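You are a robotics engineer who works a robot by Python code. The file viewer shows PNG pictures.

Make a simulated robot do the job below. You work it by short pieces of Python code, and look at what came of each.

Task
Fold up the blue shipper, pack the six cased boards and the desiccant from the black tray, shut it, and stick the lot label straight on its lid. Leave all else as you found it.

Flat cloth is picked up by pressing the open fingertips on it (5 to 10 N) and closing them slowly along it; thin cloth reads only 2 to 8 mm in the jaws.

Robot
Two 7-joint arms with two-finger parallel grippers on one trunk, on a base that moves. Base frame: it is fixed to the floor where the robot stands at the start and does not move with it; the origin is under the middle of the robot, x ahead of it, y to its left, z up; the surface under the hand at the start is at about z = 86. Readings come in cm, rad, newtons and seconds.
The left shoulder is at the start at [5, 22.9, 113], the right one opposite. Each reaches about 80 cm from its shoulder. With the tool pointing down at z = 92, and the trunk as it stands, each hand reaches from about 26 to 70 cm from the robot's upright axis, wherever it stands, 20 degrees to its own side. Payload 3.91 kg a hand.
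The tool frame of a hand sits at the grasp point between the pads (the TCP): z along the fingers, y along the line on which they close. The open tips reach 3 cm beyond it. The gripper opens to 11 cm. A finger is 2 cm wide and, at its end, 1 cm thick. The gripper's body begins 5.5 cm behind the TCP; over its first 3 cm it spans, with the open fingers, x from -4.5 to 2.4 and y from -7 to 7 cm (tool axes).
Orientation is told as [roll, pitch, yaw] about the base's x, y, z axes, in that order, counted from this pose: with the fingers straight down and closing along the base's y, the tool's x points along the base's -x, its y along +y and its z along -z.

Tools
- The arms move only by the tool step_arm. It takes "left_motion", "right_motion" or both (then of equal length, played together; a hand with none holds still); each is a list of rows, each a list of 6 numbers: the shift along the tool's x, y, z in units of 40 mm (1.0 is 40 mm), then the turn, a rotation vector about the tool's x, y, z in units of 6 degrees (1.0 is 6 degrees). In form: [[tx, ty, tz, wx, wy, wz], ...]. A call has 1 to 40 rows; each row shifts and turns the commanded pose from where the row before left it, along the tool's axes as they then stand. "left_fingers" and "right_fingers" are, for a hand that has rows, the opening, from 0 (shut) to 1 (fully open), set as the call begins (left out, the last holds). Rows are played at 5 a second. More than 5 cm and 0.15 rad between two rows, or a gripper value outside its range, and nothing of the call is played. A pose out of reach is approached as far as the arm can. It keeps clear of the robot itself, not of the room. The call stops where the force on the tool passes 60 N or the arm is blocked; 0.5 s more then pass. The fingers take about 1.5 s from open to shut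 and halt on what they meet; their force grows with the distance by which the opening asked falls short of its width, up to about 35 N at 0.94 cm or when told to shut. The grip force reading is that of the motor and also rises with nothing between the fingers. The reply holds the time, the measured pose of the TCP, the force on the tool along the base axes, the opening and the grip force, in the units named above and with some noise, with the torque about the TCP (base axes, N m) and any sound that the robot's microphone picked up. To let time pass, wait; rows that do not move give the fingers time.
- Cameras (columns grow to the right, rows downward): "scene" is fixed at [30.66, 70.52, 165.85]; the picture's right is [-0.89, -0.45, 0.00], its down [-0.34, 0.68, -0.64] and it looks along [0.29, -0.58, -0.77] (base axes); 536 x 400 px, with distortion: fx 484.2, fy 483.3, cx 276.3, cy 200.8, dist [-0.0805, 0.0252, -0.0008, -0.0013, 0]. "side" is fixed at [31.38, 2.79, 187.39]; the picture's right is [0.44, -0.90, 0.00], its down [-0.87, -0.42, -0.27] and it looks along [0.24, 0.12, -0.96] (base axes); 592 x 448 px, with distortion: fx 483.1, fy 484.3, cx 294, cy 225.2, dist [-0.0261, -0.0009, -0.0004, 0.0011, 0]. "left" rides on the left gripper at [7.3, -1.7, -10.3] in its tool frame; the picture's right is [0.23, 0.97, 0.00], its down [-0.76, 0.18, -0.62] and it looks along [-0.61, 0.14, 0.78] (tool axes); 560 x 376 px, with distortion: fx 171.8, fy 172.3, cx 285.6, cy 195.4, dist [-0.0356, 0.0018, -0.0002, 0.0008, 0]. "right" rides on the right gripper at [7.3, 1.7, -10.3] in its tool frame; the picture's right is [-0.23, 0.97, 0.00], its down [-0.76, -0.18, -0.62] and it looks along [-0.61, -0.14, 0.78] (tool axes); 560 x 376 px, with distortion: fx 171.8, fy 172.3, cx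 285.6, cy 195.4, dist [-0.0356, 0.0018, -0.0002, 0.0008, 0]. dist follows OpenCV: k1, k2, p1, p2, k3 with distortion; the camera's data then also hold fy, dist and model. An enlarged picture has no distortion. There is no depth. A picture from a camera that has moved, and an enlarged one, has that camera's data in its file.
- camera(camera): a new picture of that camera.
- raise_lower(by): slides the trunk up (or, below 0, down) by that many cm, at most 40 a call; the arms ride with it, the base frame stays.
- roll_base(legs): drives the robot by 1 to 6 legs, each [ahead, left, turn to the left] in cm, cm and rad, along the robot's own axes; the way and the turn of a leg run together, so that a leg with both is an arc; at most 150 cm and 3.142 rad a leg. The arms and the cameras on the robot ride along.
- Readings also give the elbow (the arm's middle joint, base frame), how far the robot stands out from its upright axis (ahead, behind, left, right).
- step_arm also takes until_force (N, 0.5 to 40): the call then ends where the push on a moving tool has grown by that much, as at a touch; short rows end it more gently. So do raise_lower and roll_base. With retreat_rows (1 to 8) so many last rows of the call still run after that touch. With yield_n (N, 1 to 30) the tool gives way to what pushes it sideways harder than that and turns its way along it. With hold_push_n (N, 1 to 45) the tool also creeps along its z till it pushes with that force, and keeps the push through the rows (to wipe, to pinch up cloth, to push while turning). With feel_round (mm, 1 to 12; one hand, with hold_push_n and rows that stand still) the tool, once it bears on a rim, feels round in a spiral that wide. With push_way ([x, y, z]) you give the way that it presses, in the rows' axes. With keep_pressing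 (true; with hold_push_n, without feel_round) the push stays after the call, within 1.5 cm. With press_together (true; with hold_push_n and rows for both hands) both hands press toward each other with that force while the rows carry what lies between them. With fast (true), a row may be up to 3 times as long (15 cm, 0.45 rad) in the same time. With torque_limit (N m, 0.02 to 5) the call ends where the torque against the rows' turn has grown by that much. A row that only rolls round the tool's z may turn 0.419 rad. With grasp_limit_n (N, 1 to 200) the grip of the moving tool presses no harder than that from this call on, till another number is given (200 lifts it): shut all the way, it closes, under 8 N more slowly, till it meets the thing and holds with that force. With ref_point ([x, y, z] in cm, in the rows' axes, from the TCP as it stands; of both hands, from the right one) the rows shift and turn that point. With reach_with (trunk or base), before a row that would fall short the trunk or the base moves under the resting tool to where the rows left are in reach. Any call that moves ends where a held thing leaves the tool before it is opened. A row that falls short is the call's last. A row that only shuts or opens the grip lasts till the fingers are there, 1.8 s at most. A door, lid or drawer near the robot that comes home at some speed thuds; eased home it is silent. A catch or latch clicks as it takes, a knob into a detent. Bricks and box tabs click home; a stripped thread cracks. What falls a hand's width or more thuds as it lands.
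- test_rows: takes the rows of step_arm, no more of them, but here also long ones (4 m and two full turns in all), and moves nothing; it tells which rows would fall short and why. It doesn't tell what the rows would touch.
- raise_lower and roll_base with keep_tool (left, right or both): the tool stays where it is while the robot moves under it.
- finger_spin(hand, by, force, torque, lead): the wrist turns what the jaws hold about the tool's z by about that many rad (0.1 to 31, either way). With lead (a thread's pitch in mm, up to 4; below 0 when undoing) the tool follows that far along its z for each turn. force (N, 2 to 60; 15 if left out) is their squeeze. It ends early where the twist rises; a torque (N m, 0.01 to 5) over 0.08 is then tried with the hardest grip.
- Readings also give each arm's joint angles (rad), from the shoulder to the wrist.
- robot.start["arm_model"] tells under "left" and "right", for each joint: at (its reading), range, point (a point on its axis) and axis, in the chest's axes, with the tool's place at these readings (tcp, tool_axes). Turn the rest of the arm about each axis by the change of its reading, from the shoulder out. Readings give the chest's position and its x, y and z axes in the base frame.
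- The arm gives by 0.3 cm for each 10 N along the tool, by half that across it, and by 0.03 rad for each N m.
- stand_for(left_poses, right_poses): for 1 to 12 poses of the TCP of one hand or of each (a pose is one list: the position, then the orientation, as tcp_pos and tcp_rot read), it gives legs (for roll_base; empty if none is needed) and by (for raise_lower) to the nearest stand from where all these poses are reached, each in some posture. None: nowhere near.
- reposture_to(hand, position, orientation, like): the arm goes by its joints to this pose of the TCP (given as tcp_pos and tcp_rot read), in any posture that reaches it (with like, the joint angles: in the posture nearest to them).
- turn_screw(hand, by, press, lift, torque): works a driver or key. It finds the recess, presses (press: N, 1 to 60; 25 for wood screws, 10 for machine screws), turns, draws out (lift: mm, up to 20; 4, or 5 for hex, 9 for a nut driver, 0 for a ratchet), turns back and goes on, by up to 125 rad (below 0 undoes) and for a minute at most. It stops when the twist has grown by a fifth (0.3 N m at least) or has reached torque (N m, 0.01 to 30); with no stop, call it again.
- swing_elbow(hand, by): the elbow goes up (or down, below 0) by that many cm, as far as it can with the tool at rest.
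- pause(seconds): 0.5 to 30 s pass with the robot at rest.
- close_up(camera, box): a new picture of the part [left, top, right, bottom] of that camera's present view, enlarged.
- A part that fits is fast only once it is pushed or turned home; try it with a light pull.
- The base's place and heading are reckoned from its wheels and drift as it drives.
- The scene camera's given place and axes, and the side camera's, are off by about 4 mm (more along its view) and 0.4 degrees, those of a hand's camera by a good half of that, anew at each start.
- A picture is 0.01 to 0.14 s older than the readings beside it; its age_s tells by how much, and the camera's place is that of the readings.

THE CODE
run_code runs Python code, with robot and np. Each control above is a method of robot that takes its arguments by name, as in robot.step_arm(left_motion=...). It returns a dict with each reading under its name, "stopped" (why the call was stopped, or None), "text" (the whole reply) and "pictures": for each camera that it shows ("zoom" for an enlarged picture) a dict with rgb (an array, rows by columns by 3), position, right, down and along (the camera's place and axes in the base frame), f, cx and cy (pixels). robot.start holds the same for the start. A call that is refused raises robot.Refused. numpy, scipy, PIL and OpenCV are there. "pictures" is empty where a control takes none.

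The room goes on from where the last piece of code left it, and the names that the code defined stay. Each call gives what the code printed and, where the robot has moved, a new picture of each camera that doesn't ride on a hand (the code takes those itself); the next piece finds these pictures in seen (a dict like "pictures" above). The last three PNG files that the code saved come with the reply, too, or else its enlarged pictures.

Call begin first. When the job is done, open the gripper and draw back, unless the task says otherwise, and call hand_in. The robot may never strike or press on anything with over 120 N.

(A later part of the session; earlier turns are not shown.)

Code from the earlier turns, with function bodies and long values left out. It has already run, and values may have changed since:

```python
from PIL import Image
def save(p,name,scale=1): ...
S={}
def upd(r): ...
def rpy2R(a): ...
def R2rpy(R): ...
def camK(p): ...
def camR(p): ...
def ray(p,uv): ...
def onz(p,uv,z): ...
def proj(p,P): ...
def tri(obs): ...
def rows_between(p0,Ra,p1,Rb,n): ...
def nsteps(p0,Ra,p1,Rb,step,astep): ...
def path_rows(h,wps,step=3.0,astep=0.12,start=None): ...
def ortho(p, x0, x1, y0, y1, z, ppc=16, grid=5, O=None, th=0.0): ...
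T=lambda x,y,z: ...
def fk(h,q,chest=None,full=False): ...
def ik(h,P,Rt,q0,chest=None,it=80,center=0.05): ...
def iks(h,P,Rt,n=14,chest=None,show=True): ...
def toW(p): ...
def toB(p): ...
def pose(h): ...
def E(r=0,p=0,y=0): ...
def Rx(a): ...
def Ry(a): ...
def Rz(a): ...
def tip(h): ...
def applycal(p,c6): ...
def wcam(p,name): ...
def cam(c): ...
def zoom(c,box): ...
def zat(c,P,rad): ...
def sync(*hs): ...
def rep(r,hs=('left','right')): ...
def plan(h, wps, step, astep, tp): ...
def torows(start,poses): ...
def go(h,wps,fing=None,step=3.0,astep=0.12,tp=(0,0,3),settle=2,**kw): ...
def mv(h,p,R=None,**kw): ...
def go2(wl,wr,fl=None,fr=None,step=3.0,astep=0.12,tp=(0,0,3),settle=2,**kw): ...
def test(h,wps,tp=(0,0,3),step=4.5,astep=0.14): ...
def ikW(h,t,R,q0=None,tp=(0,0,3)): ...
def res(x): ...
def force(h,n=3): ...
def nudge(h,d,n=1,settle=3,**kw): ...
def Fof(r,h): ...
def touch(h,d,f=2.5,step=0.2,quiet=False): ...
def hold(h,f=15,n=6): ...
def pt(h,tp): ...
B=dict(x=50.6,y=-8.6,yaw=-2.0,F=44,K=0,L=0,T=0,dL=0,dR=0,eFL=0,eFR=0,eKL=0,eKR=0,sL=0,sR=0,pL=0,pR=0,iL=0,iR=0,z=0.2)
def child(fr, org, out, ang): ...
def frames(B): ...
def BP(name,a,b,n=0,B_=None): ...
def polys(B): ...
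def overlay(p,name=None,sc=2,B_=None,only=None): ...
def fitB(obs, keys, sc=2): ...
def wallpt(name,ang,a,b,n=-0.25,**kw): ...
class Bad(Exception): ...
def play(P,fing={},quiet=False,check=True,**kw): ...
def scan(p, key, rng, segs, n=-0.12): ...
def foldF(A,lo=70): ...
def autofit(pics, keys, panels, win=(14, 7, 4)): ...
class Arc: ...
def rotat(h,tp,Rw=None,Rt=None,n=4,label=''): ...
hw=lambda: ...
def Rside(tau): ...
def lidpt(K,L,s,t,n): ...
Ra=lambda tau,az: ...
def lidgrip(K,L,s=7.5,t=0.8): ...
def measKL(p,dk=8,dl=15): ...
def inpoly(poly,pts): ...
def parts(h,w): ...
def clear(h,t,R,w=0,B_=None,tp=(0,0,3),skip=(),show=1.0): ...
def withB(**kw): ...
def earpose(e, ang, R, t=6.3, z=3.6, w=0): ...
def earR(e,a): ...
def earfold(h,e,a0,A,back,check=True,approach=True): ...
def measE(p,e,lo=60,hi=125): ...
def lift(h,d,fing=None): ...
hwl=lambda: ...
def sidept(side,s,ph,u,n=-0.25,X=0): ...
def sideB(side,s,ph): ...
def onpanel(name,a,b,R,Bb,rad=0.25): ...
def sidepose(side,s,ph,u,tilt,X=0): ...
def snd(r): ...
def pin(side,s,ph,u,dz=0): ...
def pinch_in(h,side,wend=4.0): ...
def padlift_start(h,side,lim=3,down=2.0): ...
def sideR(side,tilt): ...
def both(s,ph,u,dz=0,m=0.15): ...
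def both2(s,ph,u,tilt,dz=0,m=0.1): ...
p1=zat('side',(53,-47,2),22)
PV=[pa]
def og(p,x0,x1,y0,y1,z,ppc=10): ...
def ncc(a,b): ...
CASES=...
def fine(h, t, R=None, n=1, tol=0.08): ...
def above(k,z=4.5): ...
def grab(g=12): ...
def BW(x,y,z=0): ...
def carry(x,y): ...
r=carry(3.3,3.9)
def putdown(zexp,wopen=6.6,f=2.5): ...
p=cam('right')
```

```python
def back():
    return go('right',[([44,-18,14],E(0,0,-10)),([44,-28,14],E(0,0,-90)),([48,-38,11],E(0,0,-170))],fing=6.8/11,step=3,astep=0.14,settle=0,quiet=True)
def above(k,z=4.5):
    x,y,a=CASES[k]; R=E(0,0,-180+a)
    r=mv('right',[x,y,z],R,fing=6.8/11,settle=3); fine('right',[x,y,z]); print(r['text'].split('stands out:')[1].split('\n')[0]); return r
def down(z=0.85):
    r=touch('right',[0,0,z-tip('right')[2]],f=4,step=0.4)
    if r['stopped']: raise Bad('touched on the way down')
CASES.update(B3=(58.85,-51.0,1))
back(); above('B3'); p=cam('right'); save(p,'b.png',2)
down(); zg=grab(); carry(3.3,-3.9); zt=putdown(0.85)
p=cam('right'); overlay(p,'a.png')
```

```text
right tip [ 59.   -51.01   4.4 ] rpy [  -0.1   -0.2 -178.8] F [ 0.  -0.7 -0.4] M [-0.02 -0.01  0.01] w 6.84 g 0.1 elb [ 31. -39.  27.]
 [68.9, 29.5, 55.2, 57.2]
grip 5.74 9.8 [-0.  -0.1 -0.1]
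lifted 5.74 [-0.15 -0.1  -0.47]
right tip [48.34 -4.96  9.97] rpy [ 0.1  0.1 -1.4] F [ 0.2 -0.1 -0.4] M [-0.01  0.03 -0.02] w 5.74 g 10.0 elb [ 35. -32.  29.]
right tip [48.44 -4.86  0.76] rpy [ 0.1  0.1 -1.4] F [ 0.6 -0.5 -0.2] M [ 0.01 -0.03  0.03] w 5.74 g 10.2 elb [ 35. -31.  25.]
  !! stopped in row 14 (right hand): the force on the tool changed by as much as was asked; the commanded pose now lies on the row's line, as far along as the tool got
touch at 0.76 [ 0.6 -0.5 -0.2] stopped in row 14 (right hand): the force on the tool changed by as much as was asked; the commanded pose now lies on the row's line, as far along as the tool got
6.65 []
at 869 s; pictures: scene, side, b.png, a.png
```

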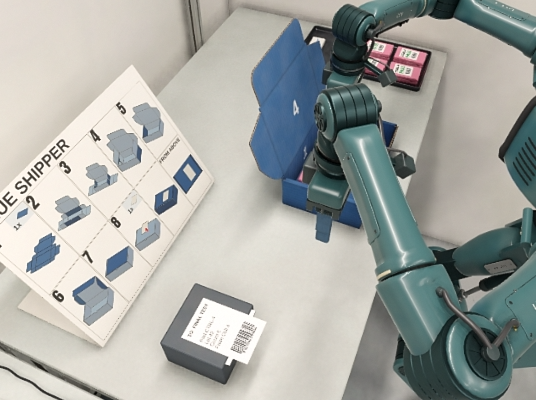

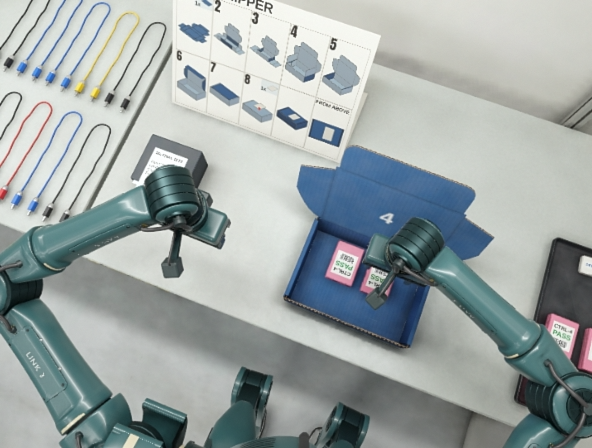

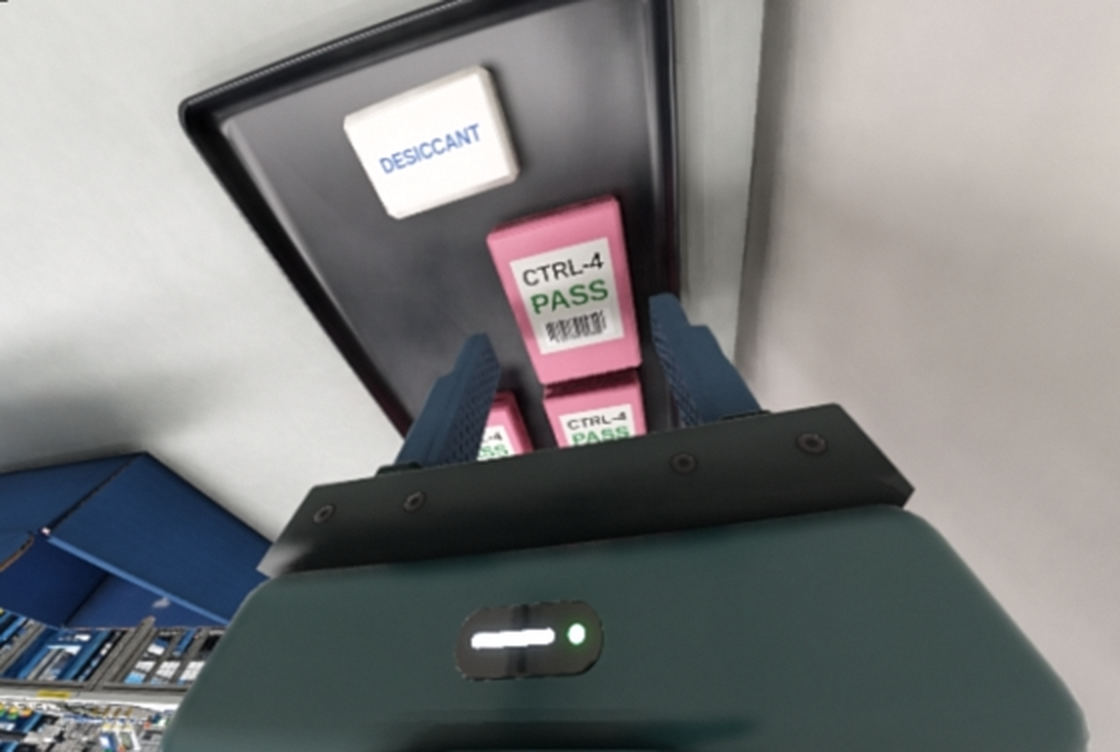

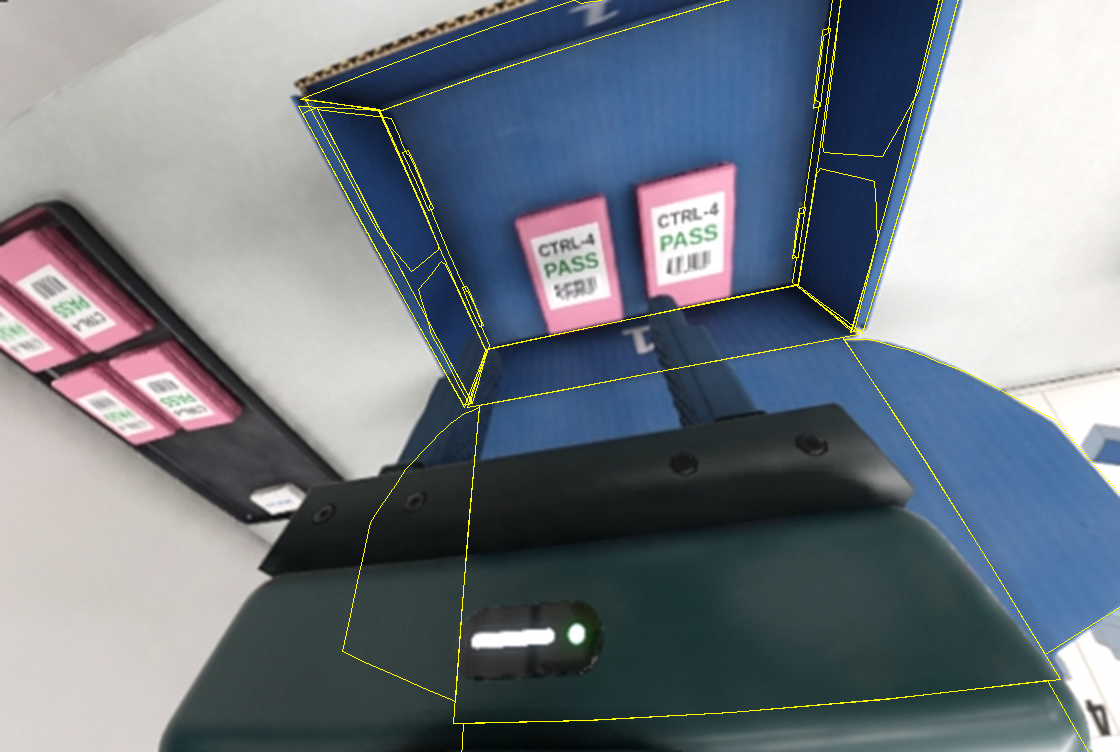

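```python
back(); above('A2')
for k in ('B2','A1','B1'):
    x,y,a=CASES[k]; ikW('right',[x,y,2],E(0,0,-180))
down(); zg=grab(); carry(3.3,3.9); zt=putdown(2.7)
p=cam('right'); overlay(p,'a.png')
```

```text
right tip [ 49.22 -42.8    4.44] rpy [  0.2  -0.1 178.7] F [ 0.3 -0.6 -0.3] M [-0.   -0.05 -0.03] w 6.82 g 0.0 elb [ 20. -50.  27.]
 [59.1, 29.5, 55.3, 55.9]
right [ 49.2 -50.8   2. ] q [ 1.48  1.17 -1.55  1.21 -1.58  1.5   0.05] err 0.00 margin 0.51 elbow [ 19. -50.  26.]
right [ 39.6 -42.7   2. ] q [ 1.31  1.43 -1.4   1.84 -1.63  1.5   0.42] err 0.00 margin 0.50 elbow [ 11. -53.  26.]
right [ 39.5 -51.    2. ] q [ 1.25  1.49 -1.34  1.63 -1.6   1.49  0.15] err 0.00 margin 0.52 elbow [ 10. -53.  26.]
grip 5.74 10.6 [-0.1  0.1 -0. ]
lifted 5.74 [-0.1  -0.17 -0.24]
right tip [48.53  3.03  9.9 ] rpy [-0.2  0.2 -1.4] F [-0.   0.1 -0.5] M [ 0.02 -0.02  0.03] w 5.74 g 10.3 elb [ 36. -25.  29.]
right tip [48.49  2.69  2.68] rpy [-0.1  0.1 -1.4] F [ 1.1 -0.3  1.2] M [ 0.   -0.06 -0.01] w 5.74 g 10.0 elb [ 36. -25.  25.]
  !! stopped in row 15 (right hand): the force on the tool changed by as much as was asked; the commanded pose now lies on the row's line, as far along as the tool got
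touch at 2.68 [ 1.1 -0.3  1.2] stopped in row 15 (right hand): the force on the tool changed by as much as was asked; the commanded pose now lies on the row's line, as far along as the tool got
6.62 []
at 902 s; pictures: scene, side, a.png
```

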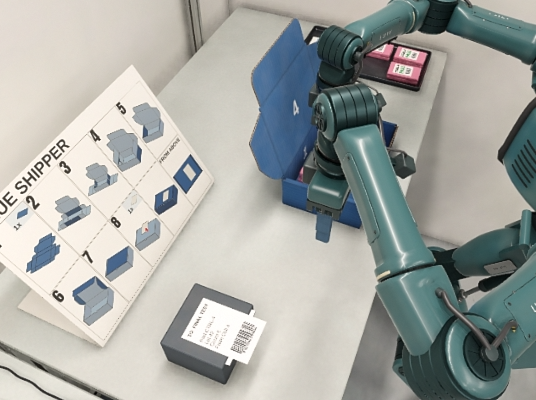

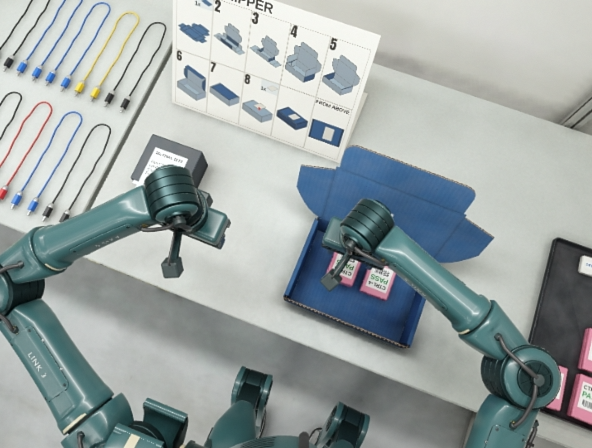

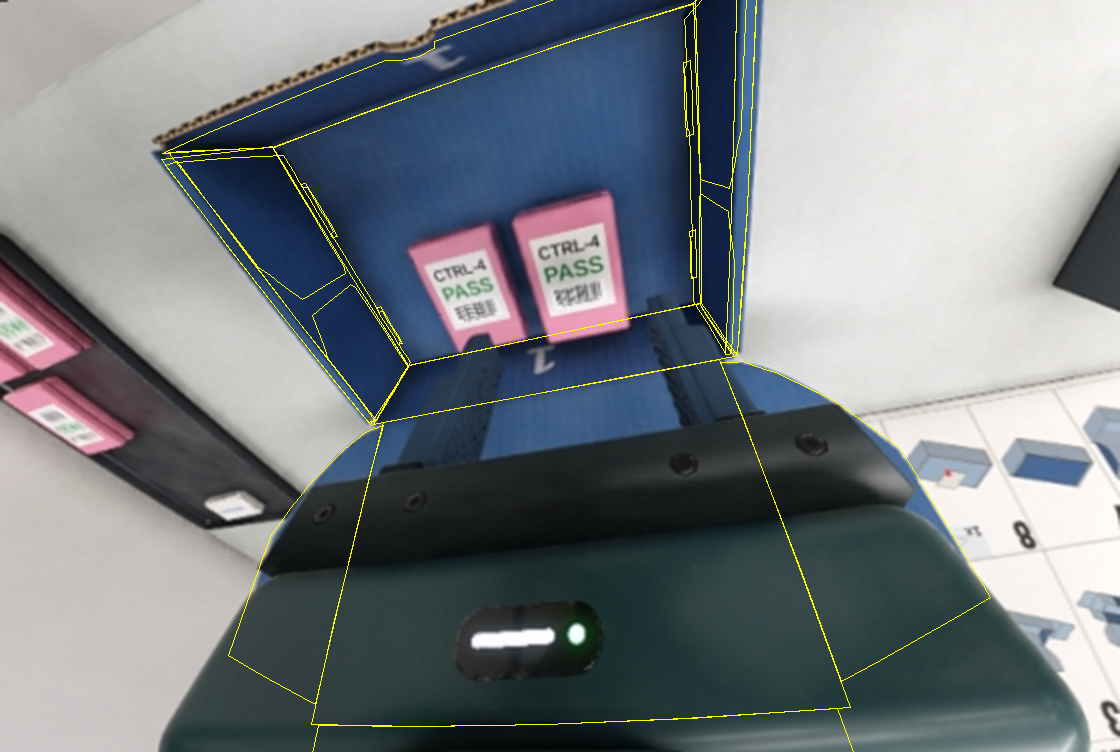

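```python
back(); above('B2'); down(); zg=grab(); carry(3.3,-3.9); zt=putdown(2.65)
back(); above('A1'); p=cam('right'); save(p,'b.png',2); down(); zg=grab(); carry(3.3,3.9); zt=putdown(4.55)
p=cam('right'); overlay(p,'a.png')
```

```text
right tip [ 49.22 -50.73   4.14] rpy [  -0.2   -0.2 -179.6] F [-0.3 -0.6 -0.1] M [-0.02 -0.01 -0.01] w 6.85 g 0.0 elb [ 19. -51.  26.]
 [59.2, 29.5, 55.3, 56.7]
grip 5.74 9.9 [0.  0.1 0.2]
lifted 5.74 [-0.18  0.03 -1.04]
right tip [48.51 -4.84  9.79] rpy [ 0.1  0.2 -1.3] F [-0.   0.1 -0.4] M [-0.   -0.01  0.03] w 5.74 g 10.0 elb [ 35. -31.  28.]
right tip [48.36 -4.89  2.72] rpy [ 0.1  0.1 -1.3] F [0.2 0.1 1.3] M [-0.03 -0.01 -0.02] w 5.74 g 10.3 elb [ 35. -32.  24.]
  !! stopped in row 15 (right hand): the force on the tool changed by as much as was asked; the commanded pose now lies on the row's line, as far along as the tool got
touch at 2.72 [0.2 0.1 1.3] stopped in row 15 (right hand): the force on the tool changed by as much as was asked; the commanded pose now lies on the row's line, as far along as the tool got
6.65 []
right tip [ 39.64 -42.58   4.11] rpy [   0.2    0.2 -178.1] F [-0.5 -0.2 -0.3] M [ 0.01  0.02 -0.02] w 6.78 g 0.0 elb [ 12. -53.  27.]
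 [49.6, 29.5, 55.3, 59.2]
grip 5.75 10.3 [-0.1  0.1 -0.1]
lifted 5.75 [-0.11  0.08 -0.26]
right tip [48.6   2.76  9.91] rpy [ 0.1 -0.1 -1.1] F [ 0.4 -0.2 -0.8] M [-0.02  0.03 -0.01] w 5.75 g 10.5 elb [ 36. -24.  28.]
right tip [48.57  2.89  4.7 ] rpy [ 0.1  0.  -1.2] F [ 0.1  0.4 -0.1] M [0.   0.05 0.01] w 5.75 g 10.1 elb [ 36. -24.  25.]
  !! stopped in row 11 (right hand): the force on the tool changed by as much as was asked; the commanded pose now lies on the row's line, as far along as the tool got
touch at 4.7 [ 0.1  0.4 -0.1] stopped in row 11 (right hand): the force on the tool changed by as much as was asked; the commanded pose now lies on the row's line, as far along as the tool got
6.69 []
at 969 s; pictures: scene, side, b.png, a.png
```

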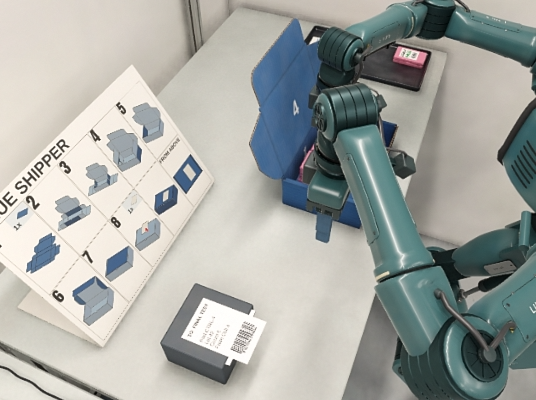

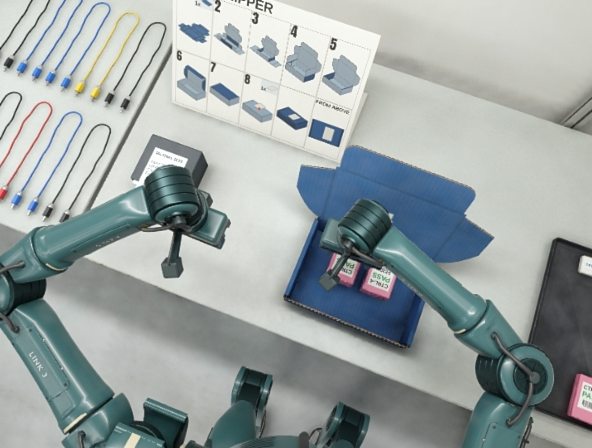

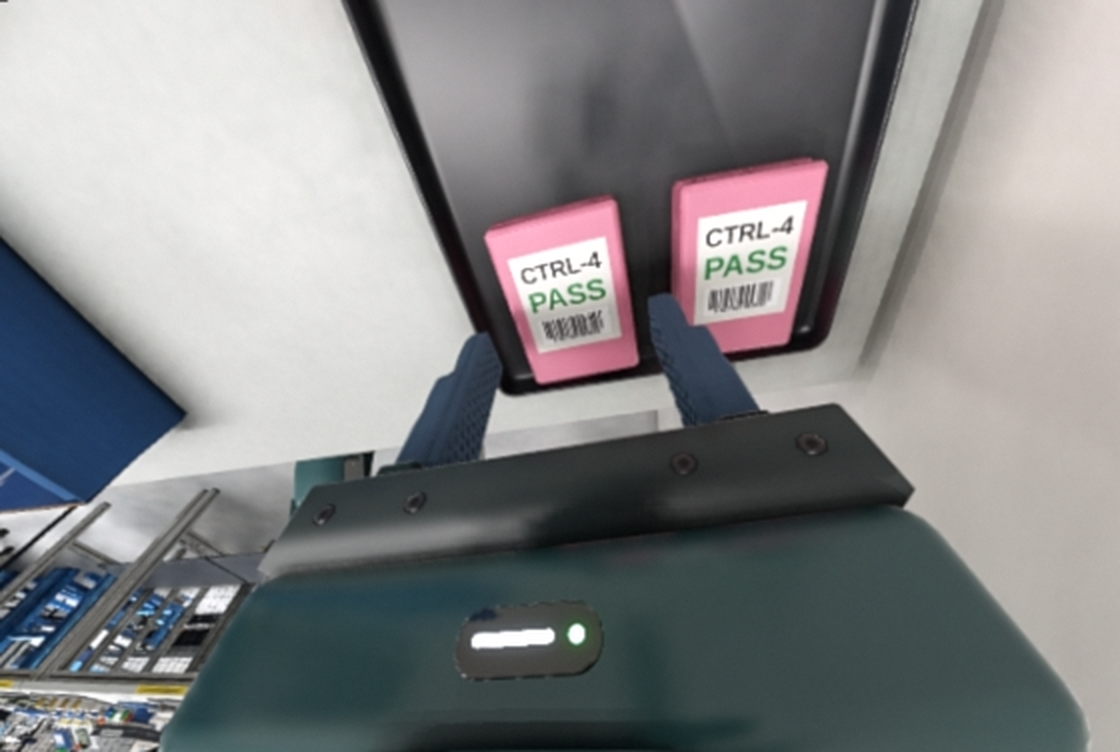

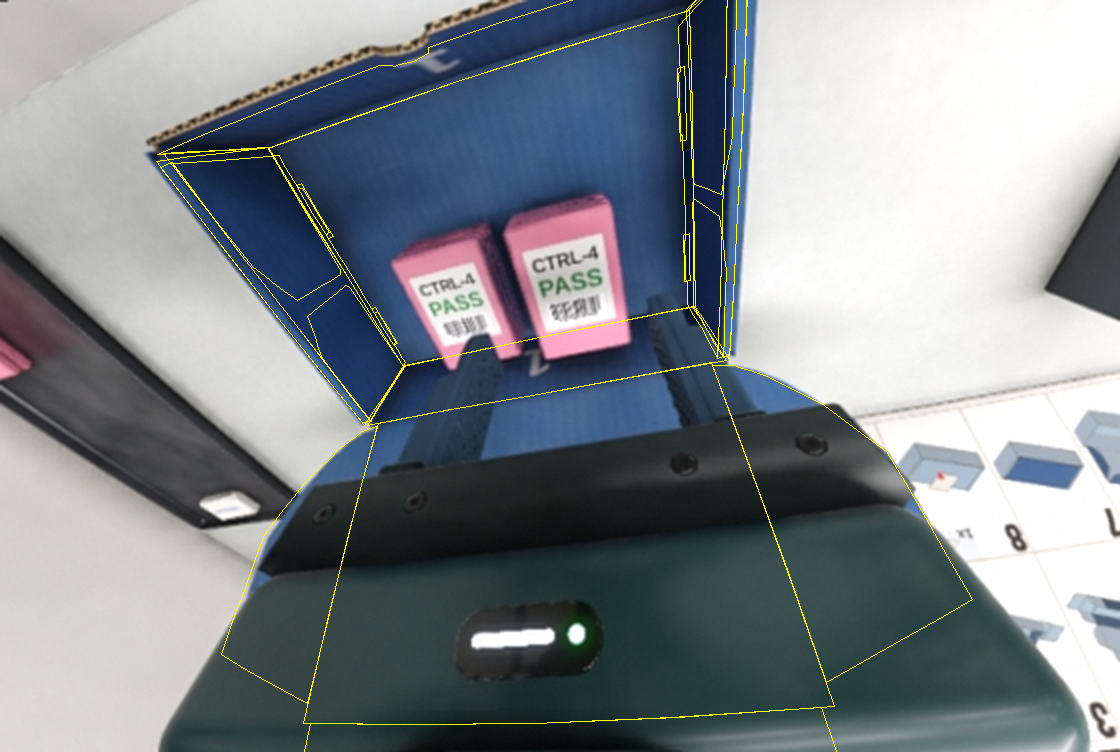

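```python
back(); above('B1'); down(); zg=grab(); carry(3.3,-3.9); zt=putdown(4.6)
p=cam('right'); overlay(p,'a.png')
back()
for pit in (0,-10,-15,-20):
    ikW('right',[66.3,-46.9,0.7],Ry(pit)@E(0,0,-178))
```

```text
right tip [ 39.01 -50.85   4.23] rpy [  0.1  -0.1 179.8] F [-0.  -0.2 -0.3] M [-0.01 -0.03  0.  ] w 6.83 g 0.1 elb [  9. -54.  27.]
 [49.0, 29.5, 55.2, 58.7]
grip 5.75 10.1 [ 0.2 -0.1  0.2]
lifted 5.75 [ 0.11  0.   -0.34]
right tip [48.35 -4.91  9.84] rpy [-0.1 -0.2 -1.5] F [ 0.2 -0.1 -0.5] M [ 0.    0.   -0.04] w 5.72 g 10.6 elb [ 34. -32.  28.]
right tip [48.37 -4.84  4.67] rpy [-0.1 -0.2 -1.5] F [ 0.4 -0.7  0.3] M [ 0.02  0.01 -0.04] w 5.72 g 10.2 elb [ 35. -31.  26.]
  !! stopped in row 13 (right hand): the force on the tool changed by as much as was asked; the commanded pose now lies on the row's line, as far along as the tool got
touch at 4.67 [ 0.4 -0.7  0.3] stopped in row 13 (right hand): the force on the tool changed by as much as was asked; the commanded pose now lies on the row's line, as far along as the tool got
6.62 []
right [ 66.3 -46.9   0.7] q [ 1.49  0.4  -1.52  0.03 -1.6   1.49 -0.39] err 5.18 margin 0.00 elbow [ 34. -33.  25.]
right [ 66.3 -46.9   0.7] q [ 1.48  0.42 -1.49  0.03 -1.54  1.33 -0.42] err 1.72 margin 0.00 elbow [ 34. -33.  25.]
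right [ 66.3 -46.9   0.7] q [ 1.45  0.55 -1.45  0.29 -1.58  1.24 -0.31] err 0.00 margin 0.25 elbow [ 32. -37.  24.]
right [ 66.3 -46.9   0.7] q [ 1.42  0.73 -1.45  0.62 -1.61  1.14 -0.15] err 0.00 margin 0.58 elbow [ 29. -42.  24.]
at 1007 s; pictures: scene, side, a.png
```

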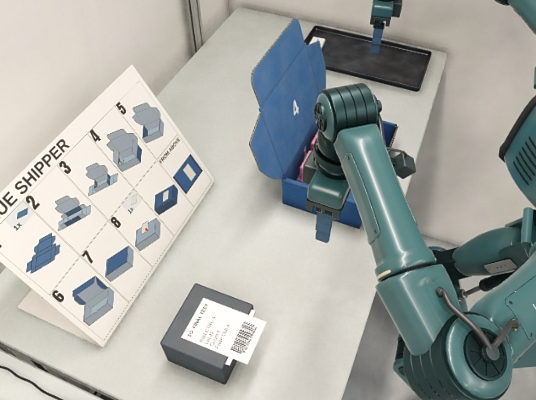

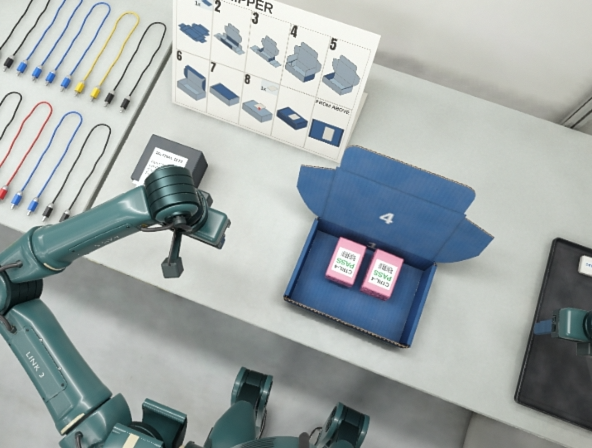

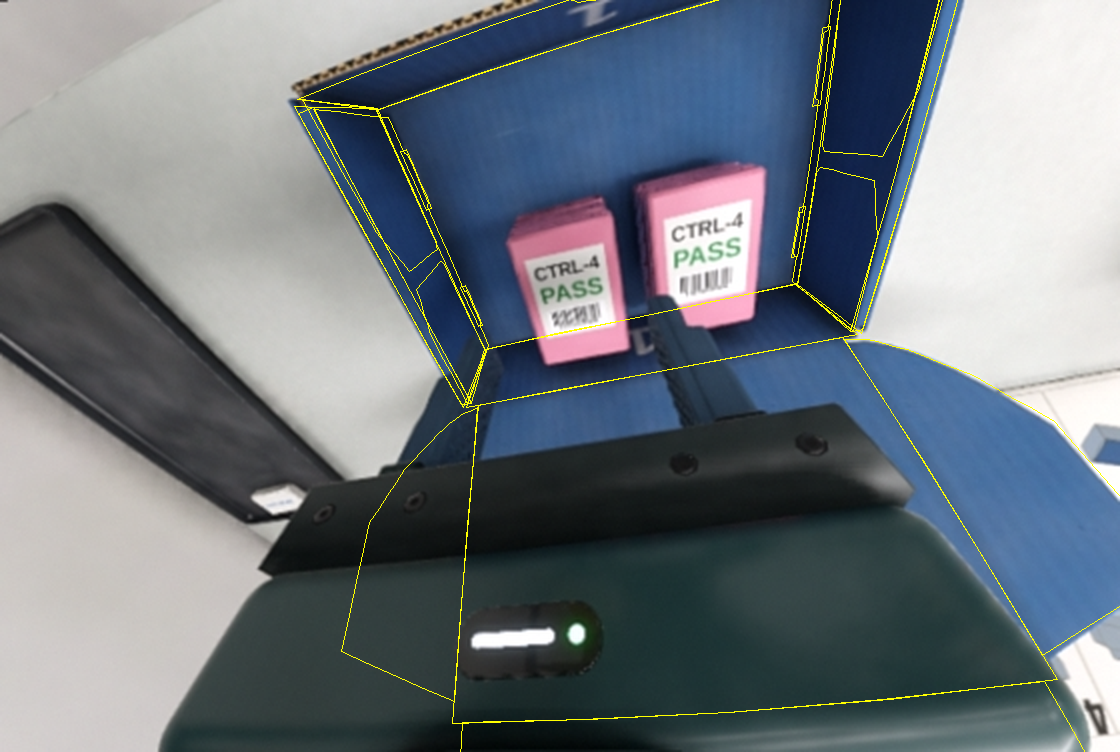

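```python
Rd=Rz(2)@Ry(-19)@E(0,0,-180)
Rp=Rz(B['yaw'])@Ry(-19)@E(0,0,-180)
print(clear('right',BW(-3.1,0,0.9),Rp,6.8,show=2))
r=go('right',[([58,-45,8],Rd),([65.6,-46.9,4.2],Rd)],fing=7.2/11,settle=4); fine('right',[65.6,-46.9,4.2])
p=cam('right'); save(p,'b.png',2)
Image.fromarray(np.hstack([ortho(q,60,72,-54,-40,z,ppc=30,grid=2) for q in (p,PV[-1]) for z in (1.9,)])).save('a.png')
```

```text
[(0.3, 'bump', 'F'), (0.4, 'tip+', 'base'), (0.4, 'tip-', 'base'), (0.7, 'body', 'F'), (1.9, 'car+', 'F')]
right tip [ 65.56 -46.95   4.11] rpy [  -0.1   18.9 -178.1] F [ 0.5 -0.5 -0.2] M [-0.   -0.01 -0.02] w 7.24 g 0.1 elb [ 29. -43.  25.]
at 1011 s; pictures: scene, side, b.png, a.png
```

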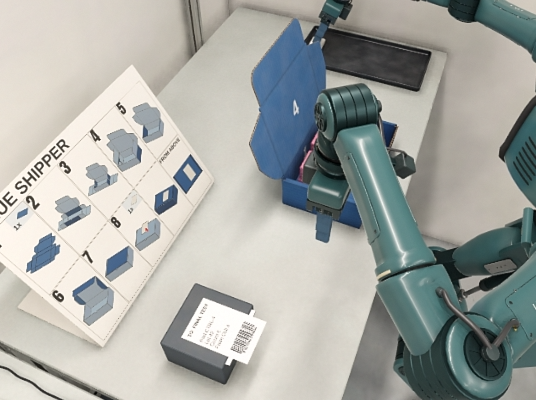

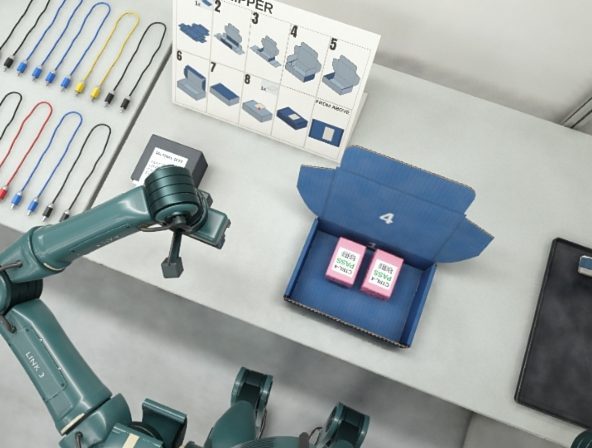

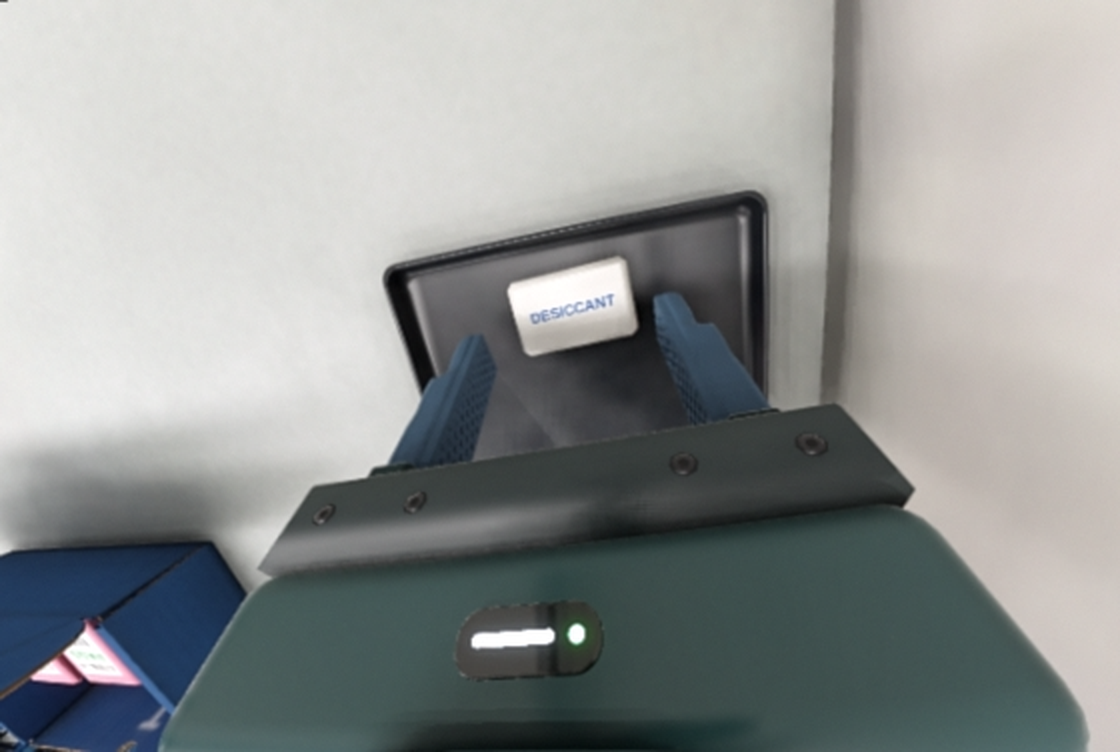

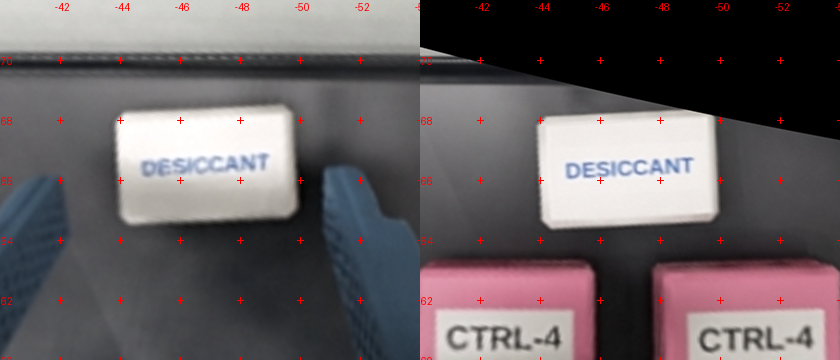

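```python
r=touch('right',np.array([66.6,-46.9,0.95])-tip('right'),f=4,step=0.4)
if r['stopped']: raise Bad('touch')
zg=grab(8)
r=mv('right',[55.15,-46.9,3.0],Rd,quiet=True)
zt=putdown(zg,wopen=7.2)
r=mv('right',[55,-46.9,4.5],E(0,0,-178),settle=4); fine('right',[55,-46.9,4.5])
p=cam('right'); save(p,'b.png',2)
Image.fromarray(ortho(p,48,62,-54,-40,1.9,ppc=40,grid=1)).save('a.png')
```

```text
grip 5.95 7.5 [0.1 0.2 0. ]
lifted 5.95 [-0.19 -0.17  0.  ]
right tip [ 55.1  -46.87   0.88] rpy [  -0.1   18.9 -178. ] F [-1.4  0.1 -0.6] M [ 0.02 -0.02  0.  ] w 5.95 g 7.4 elb [ 18. -51.  24.]
  !! stopped in row 12 (right hand): the force on the tool changed by as much as was asked; the commanded pose now lies on the row's line, as far along as the tool got
touch at 0.88 [-1.4  0.1 -0.6] stopped in row 12 (right hand): the force on the tool changed by as much as was asked; the commanded pose now lies on the row's line, as far along as the tool got
7.21 []
right tip [ 54.72 -46.95   4.56] rpy [   0.2   -0.1 -178. ] F [ 0.  -0.1 -0.4] M [ 0.02  0.02 -0.01] w 7.21 g 0.0 elb [ 25. -46.  25.]
at 1029 s; pictures: scene, side, b.png, a.png
```

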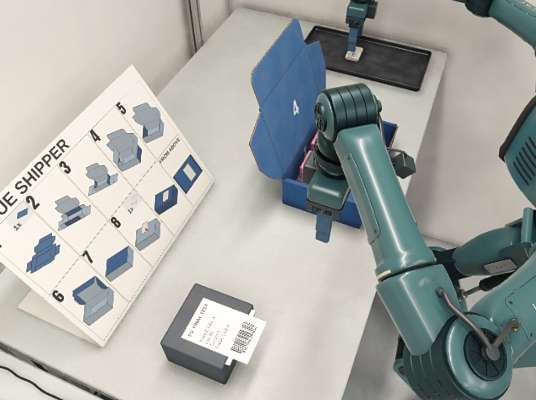

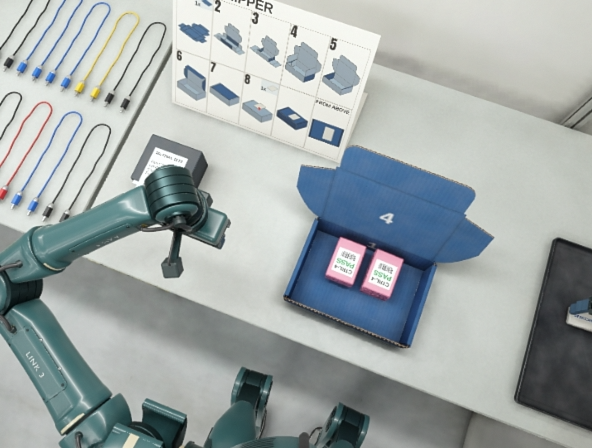

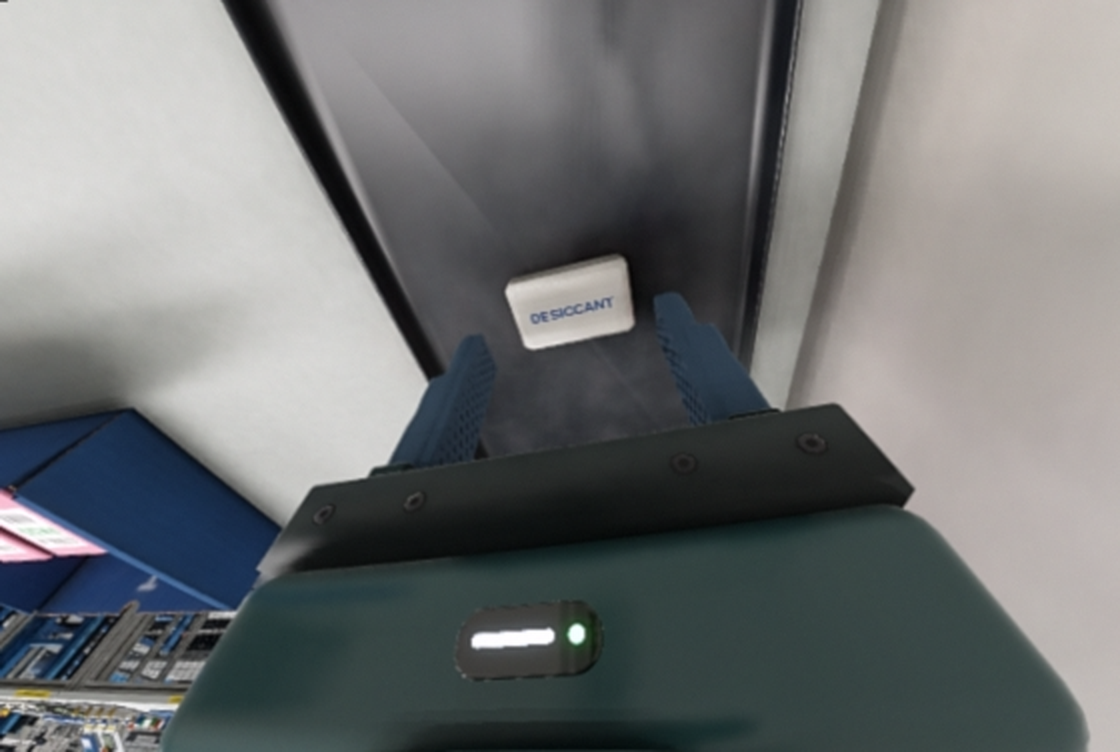

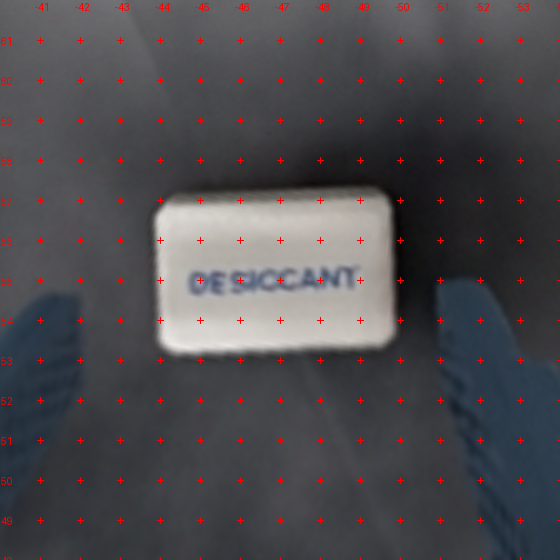

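```python
down(0.8); zg=grab(8)
Rb=Rz(B['yaw'])@E(0,0,0)
r=go('right',[([46,-36,13],E(0,0,-170)),([44,-28,14],E(0,0,-90)),([43,-18,14],E(0,0,-10)),(BW(-3.6,0,12),Rb),(BW(-3.6,0,8),Rb)],step=2.5,astep=0.14,settle=3); fine('right',BW(-3.6,0,8))
p=cam('right')
Image.fromarray(np.hstack([ortho(p,-10,10,-13,13,z,ppc=24,grid=2,O=(B['x'],B['y']),th=np.radians(B['yaw'])) for z in (0.25,6.0)])).save('b.png')
zt=putdown(0.8,wopen=7)
r=mv('right',[36,-24,22],Rb,quiet=True)
p1=zat('side',(45,-1,4),15); overlay(p1,'a.png')
```

```text
grip 5.94 7.6 [ 0.  -0.  -0.1]
lifted 5.94 [-0.27 -0.07 -0.27]
right tip [41.31 -0.82  8.01] rpy [ 0.  -0.1 -1.8] F [-0.1 -0.1 -0.4] M [ 0.01 -0.   -0.01] w 5.94 g 7.3 elb [ 35. -30.  26.]
right tip [41.86 -0.81  6.16] rpy [ 0.  -0.1 -1.8] F [1.2 1.  0.2] M [-0.01  0.    0.05] w 5.94 g 7.5 elb [ 35. -30.  26.]
  !! stopped in row 6 (right hand): the force on the tool changed by as much as was asked; the commanded pose now lies on the row's line, as far along as the tool got
EARLY [41.86157329 -0.81139921  6.1600015 ]
Traceback (most recent call last):
  File "code112", line 6, in <module>
    zt=putdown(0.8,wopen=7)
  File "code105", line 4, in putdown
    if r['stopped']: print('EARLY',tip('right')); raise Bad('early touch')
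                                                  ^^^^^^^^^^^^^^^^^^^^^^^^
Bad: early touch
at 1046 s; pictures: scene, side, b.png
```

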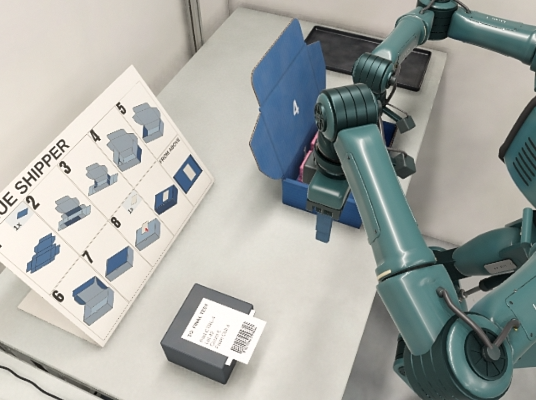

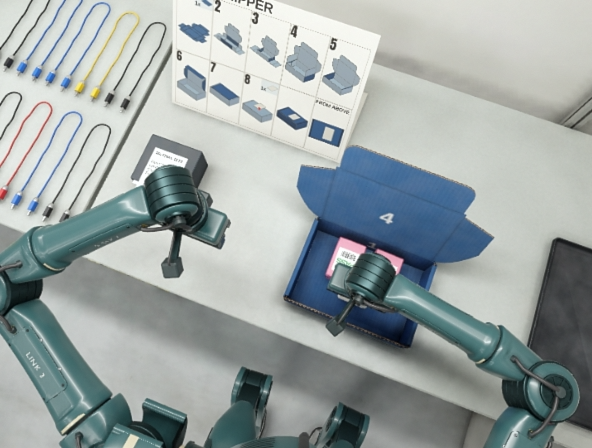

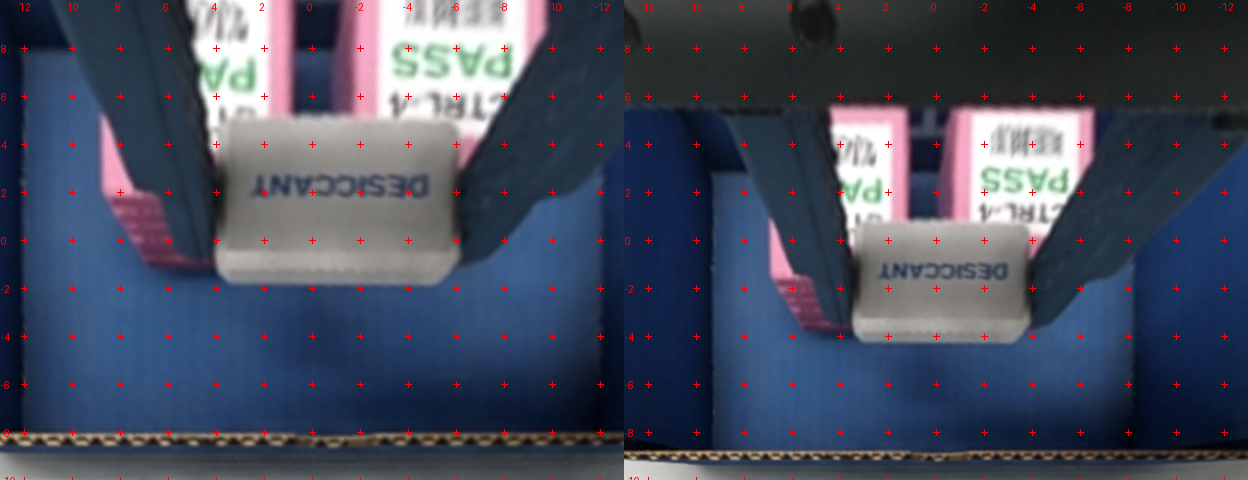

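```python
r=nudge('right',[0,0,0.6],2); r=nudge('right',[-0.9,0,0],2); print(tip('right'),Fof(r,'right'))
p=cam('right'); save(p,'a.png',2)
Image.fromarray(np.hstack([ortho(p,-10,10,-13,13,z,ppc=24,grid=1,O=(B['x'],B['y']),th=np.radians(B['yaw'])) for z in (6.0,7.9)])).save('b.png')
```

```text
[41.01169638 -0.8876176   6.9500015 ] [ 0.26722945 -0.04345594  0.09      ]
at 1048 s; pictures: scene, side, a.png, b.png
```

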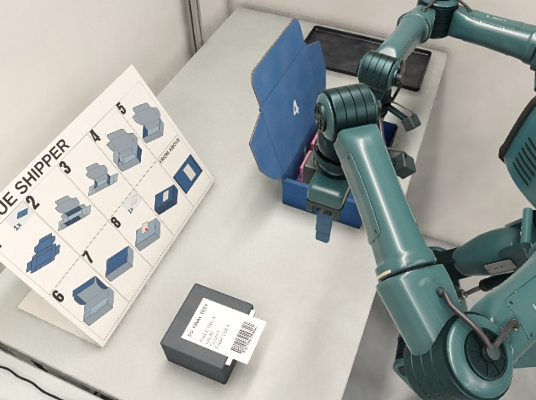

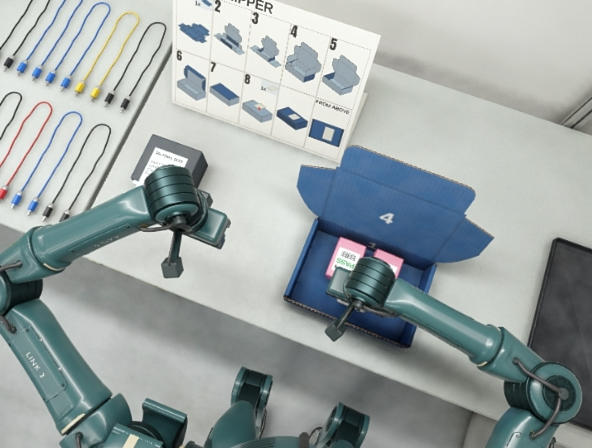

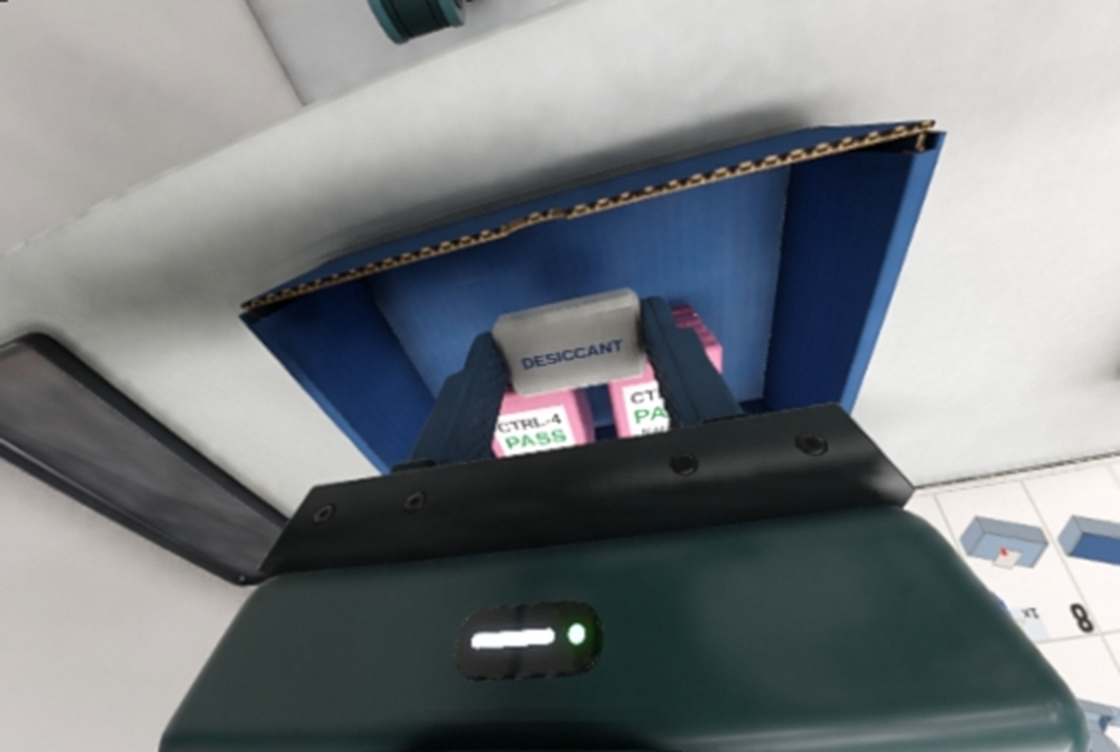

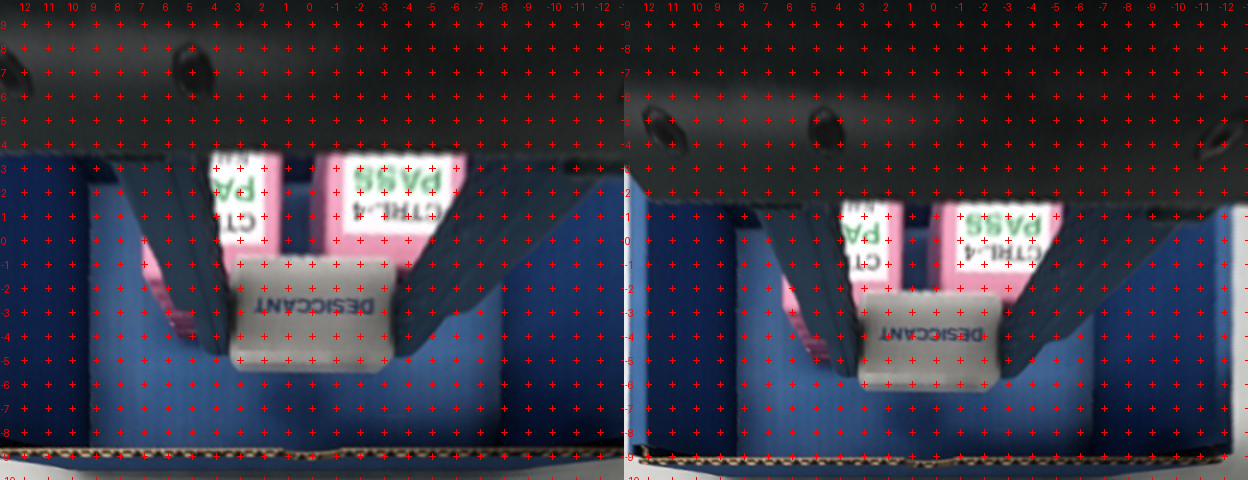

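```python
r=touch('right',[0,0,1.15-tip('right')[2]],f=3,step=0.4)
if r['stopped']: raise Bad('touch')
r=touch('right',[0.7,0,0],f=1.5,step=0.1); print(tip('right'),r['stopped'])
r=touch('right',[0,0,-1.0],f=2.5,step=0.1)
r=go('right',[(None,None,1)],fing=7.2/11,settle=5,quiet=True); print(S['right_grip_width'],snd(r))
t=tip('right'); r=go('right',[(t+[-0.2,0,2.5],None,4),([t[0]-0.3,t[1],14],None)],settle=3,quiet=True)
p=cam('right'); save(p,'c.png',2)
r=mv('right',[36,-24,22],Rb,quiet=True)
p1=zat('side',(45,-1,4),15); overlay(p1,'a.png')
```

```text
[41.59540579 -1.02178298  0.9300075 ] None
right tip [41.78 -0.91  0.48] rpy [-0.2 -0.1 -1.4] F [ 0.  -0.7 -0.2] M [-0.03 -0.01  0.01] w 5.94 g 7.1 elb [ 35. -30.  23.]
  !! stopped in row 7 (right hand): the force on the tool changed by as much as was asked; the commanded pose now lies on the row's line, as far along as the tool got
7.23 []
at 1062 s; pictures: scene, side, c.png, a.png
```

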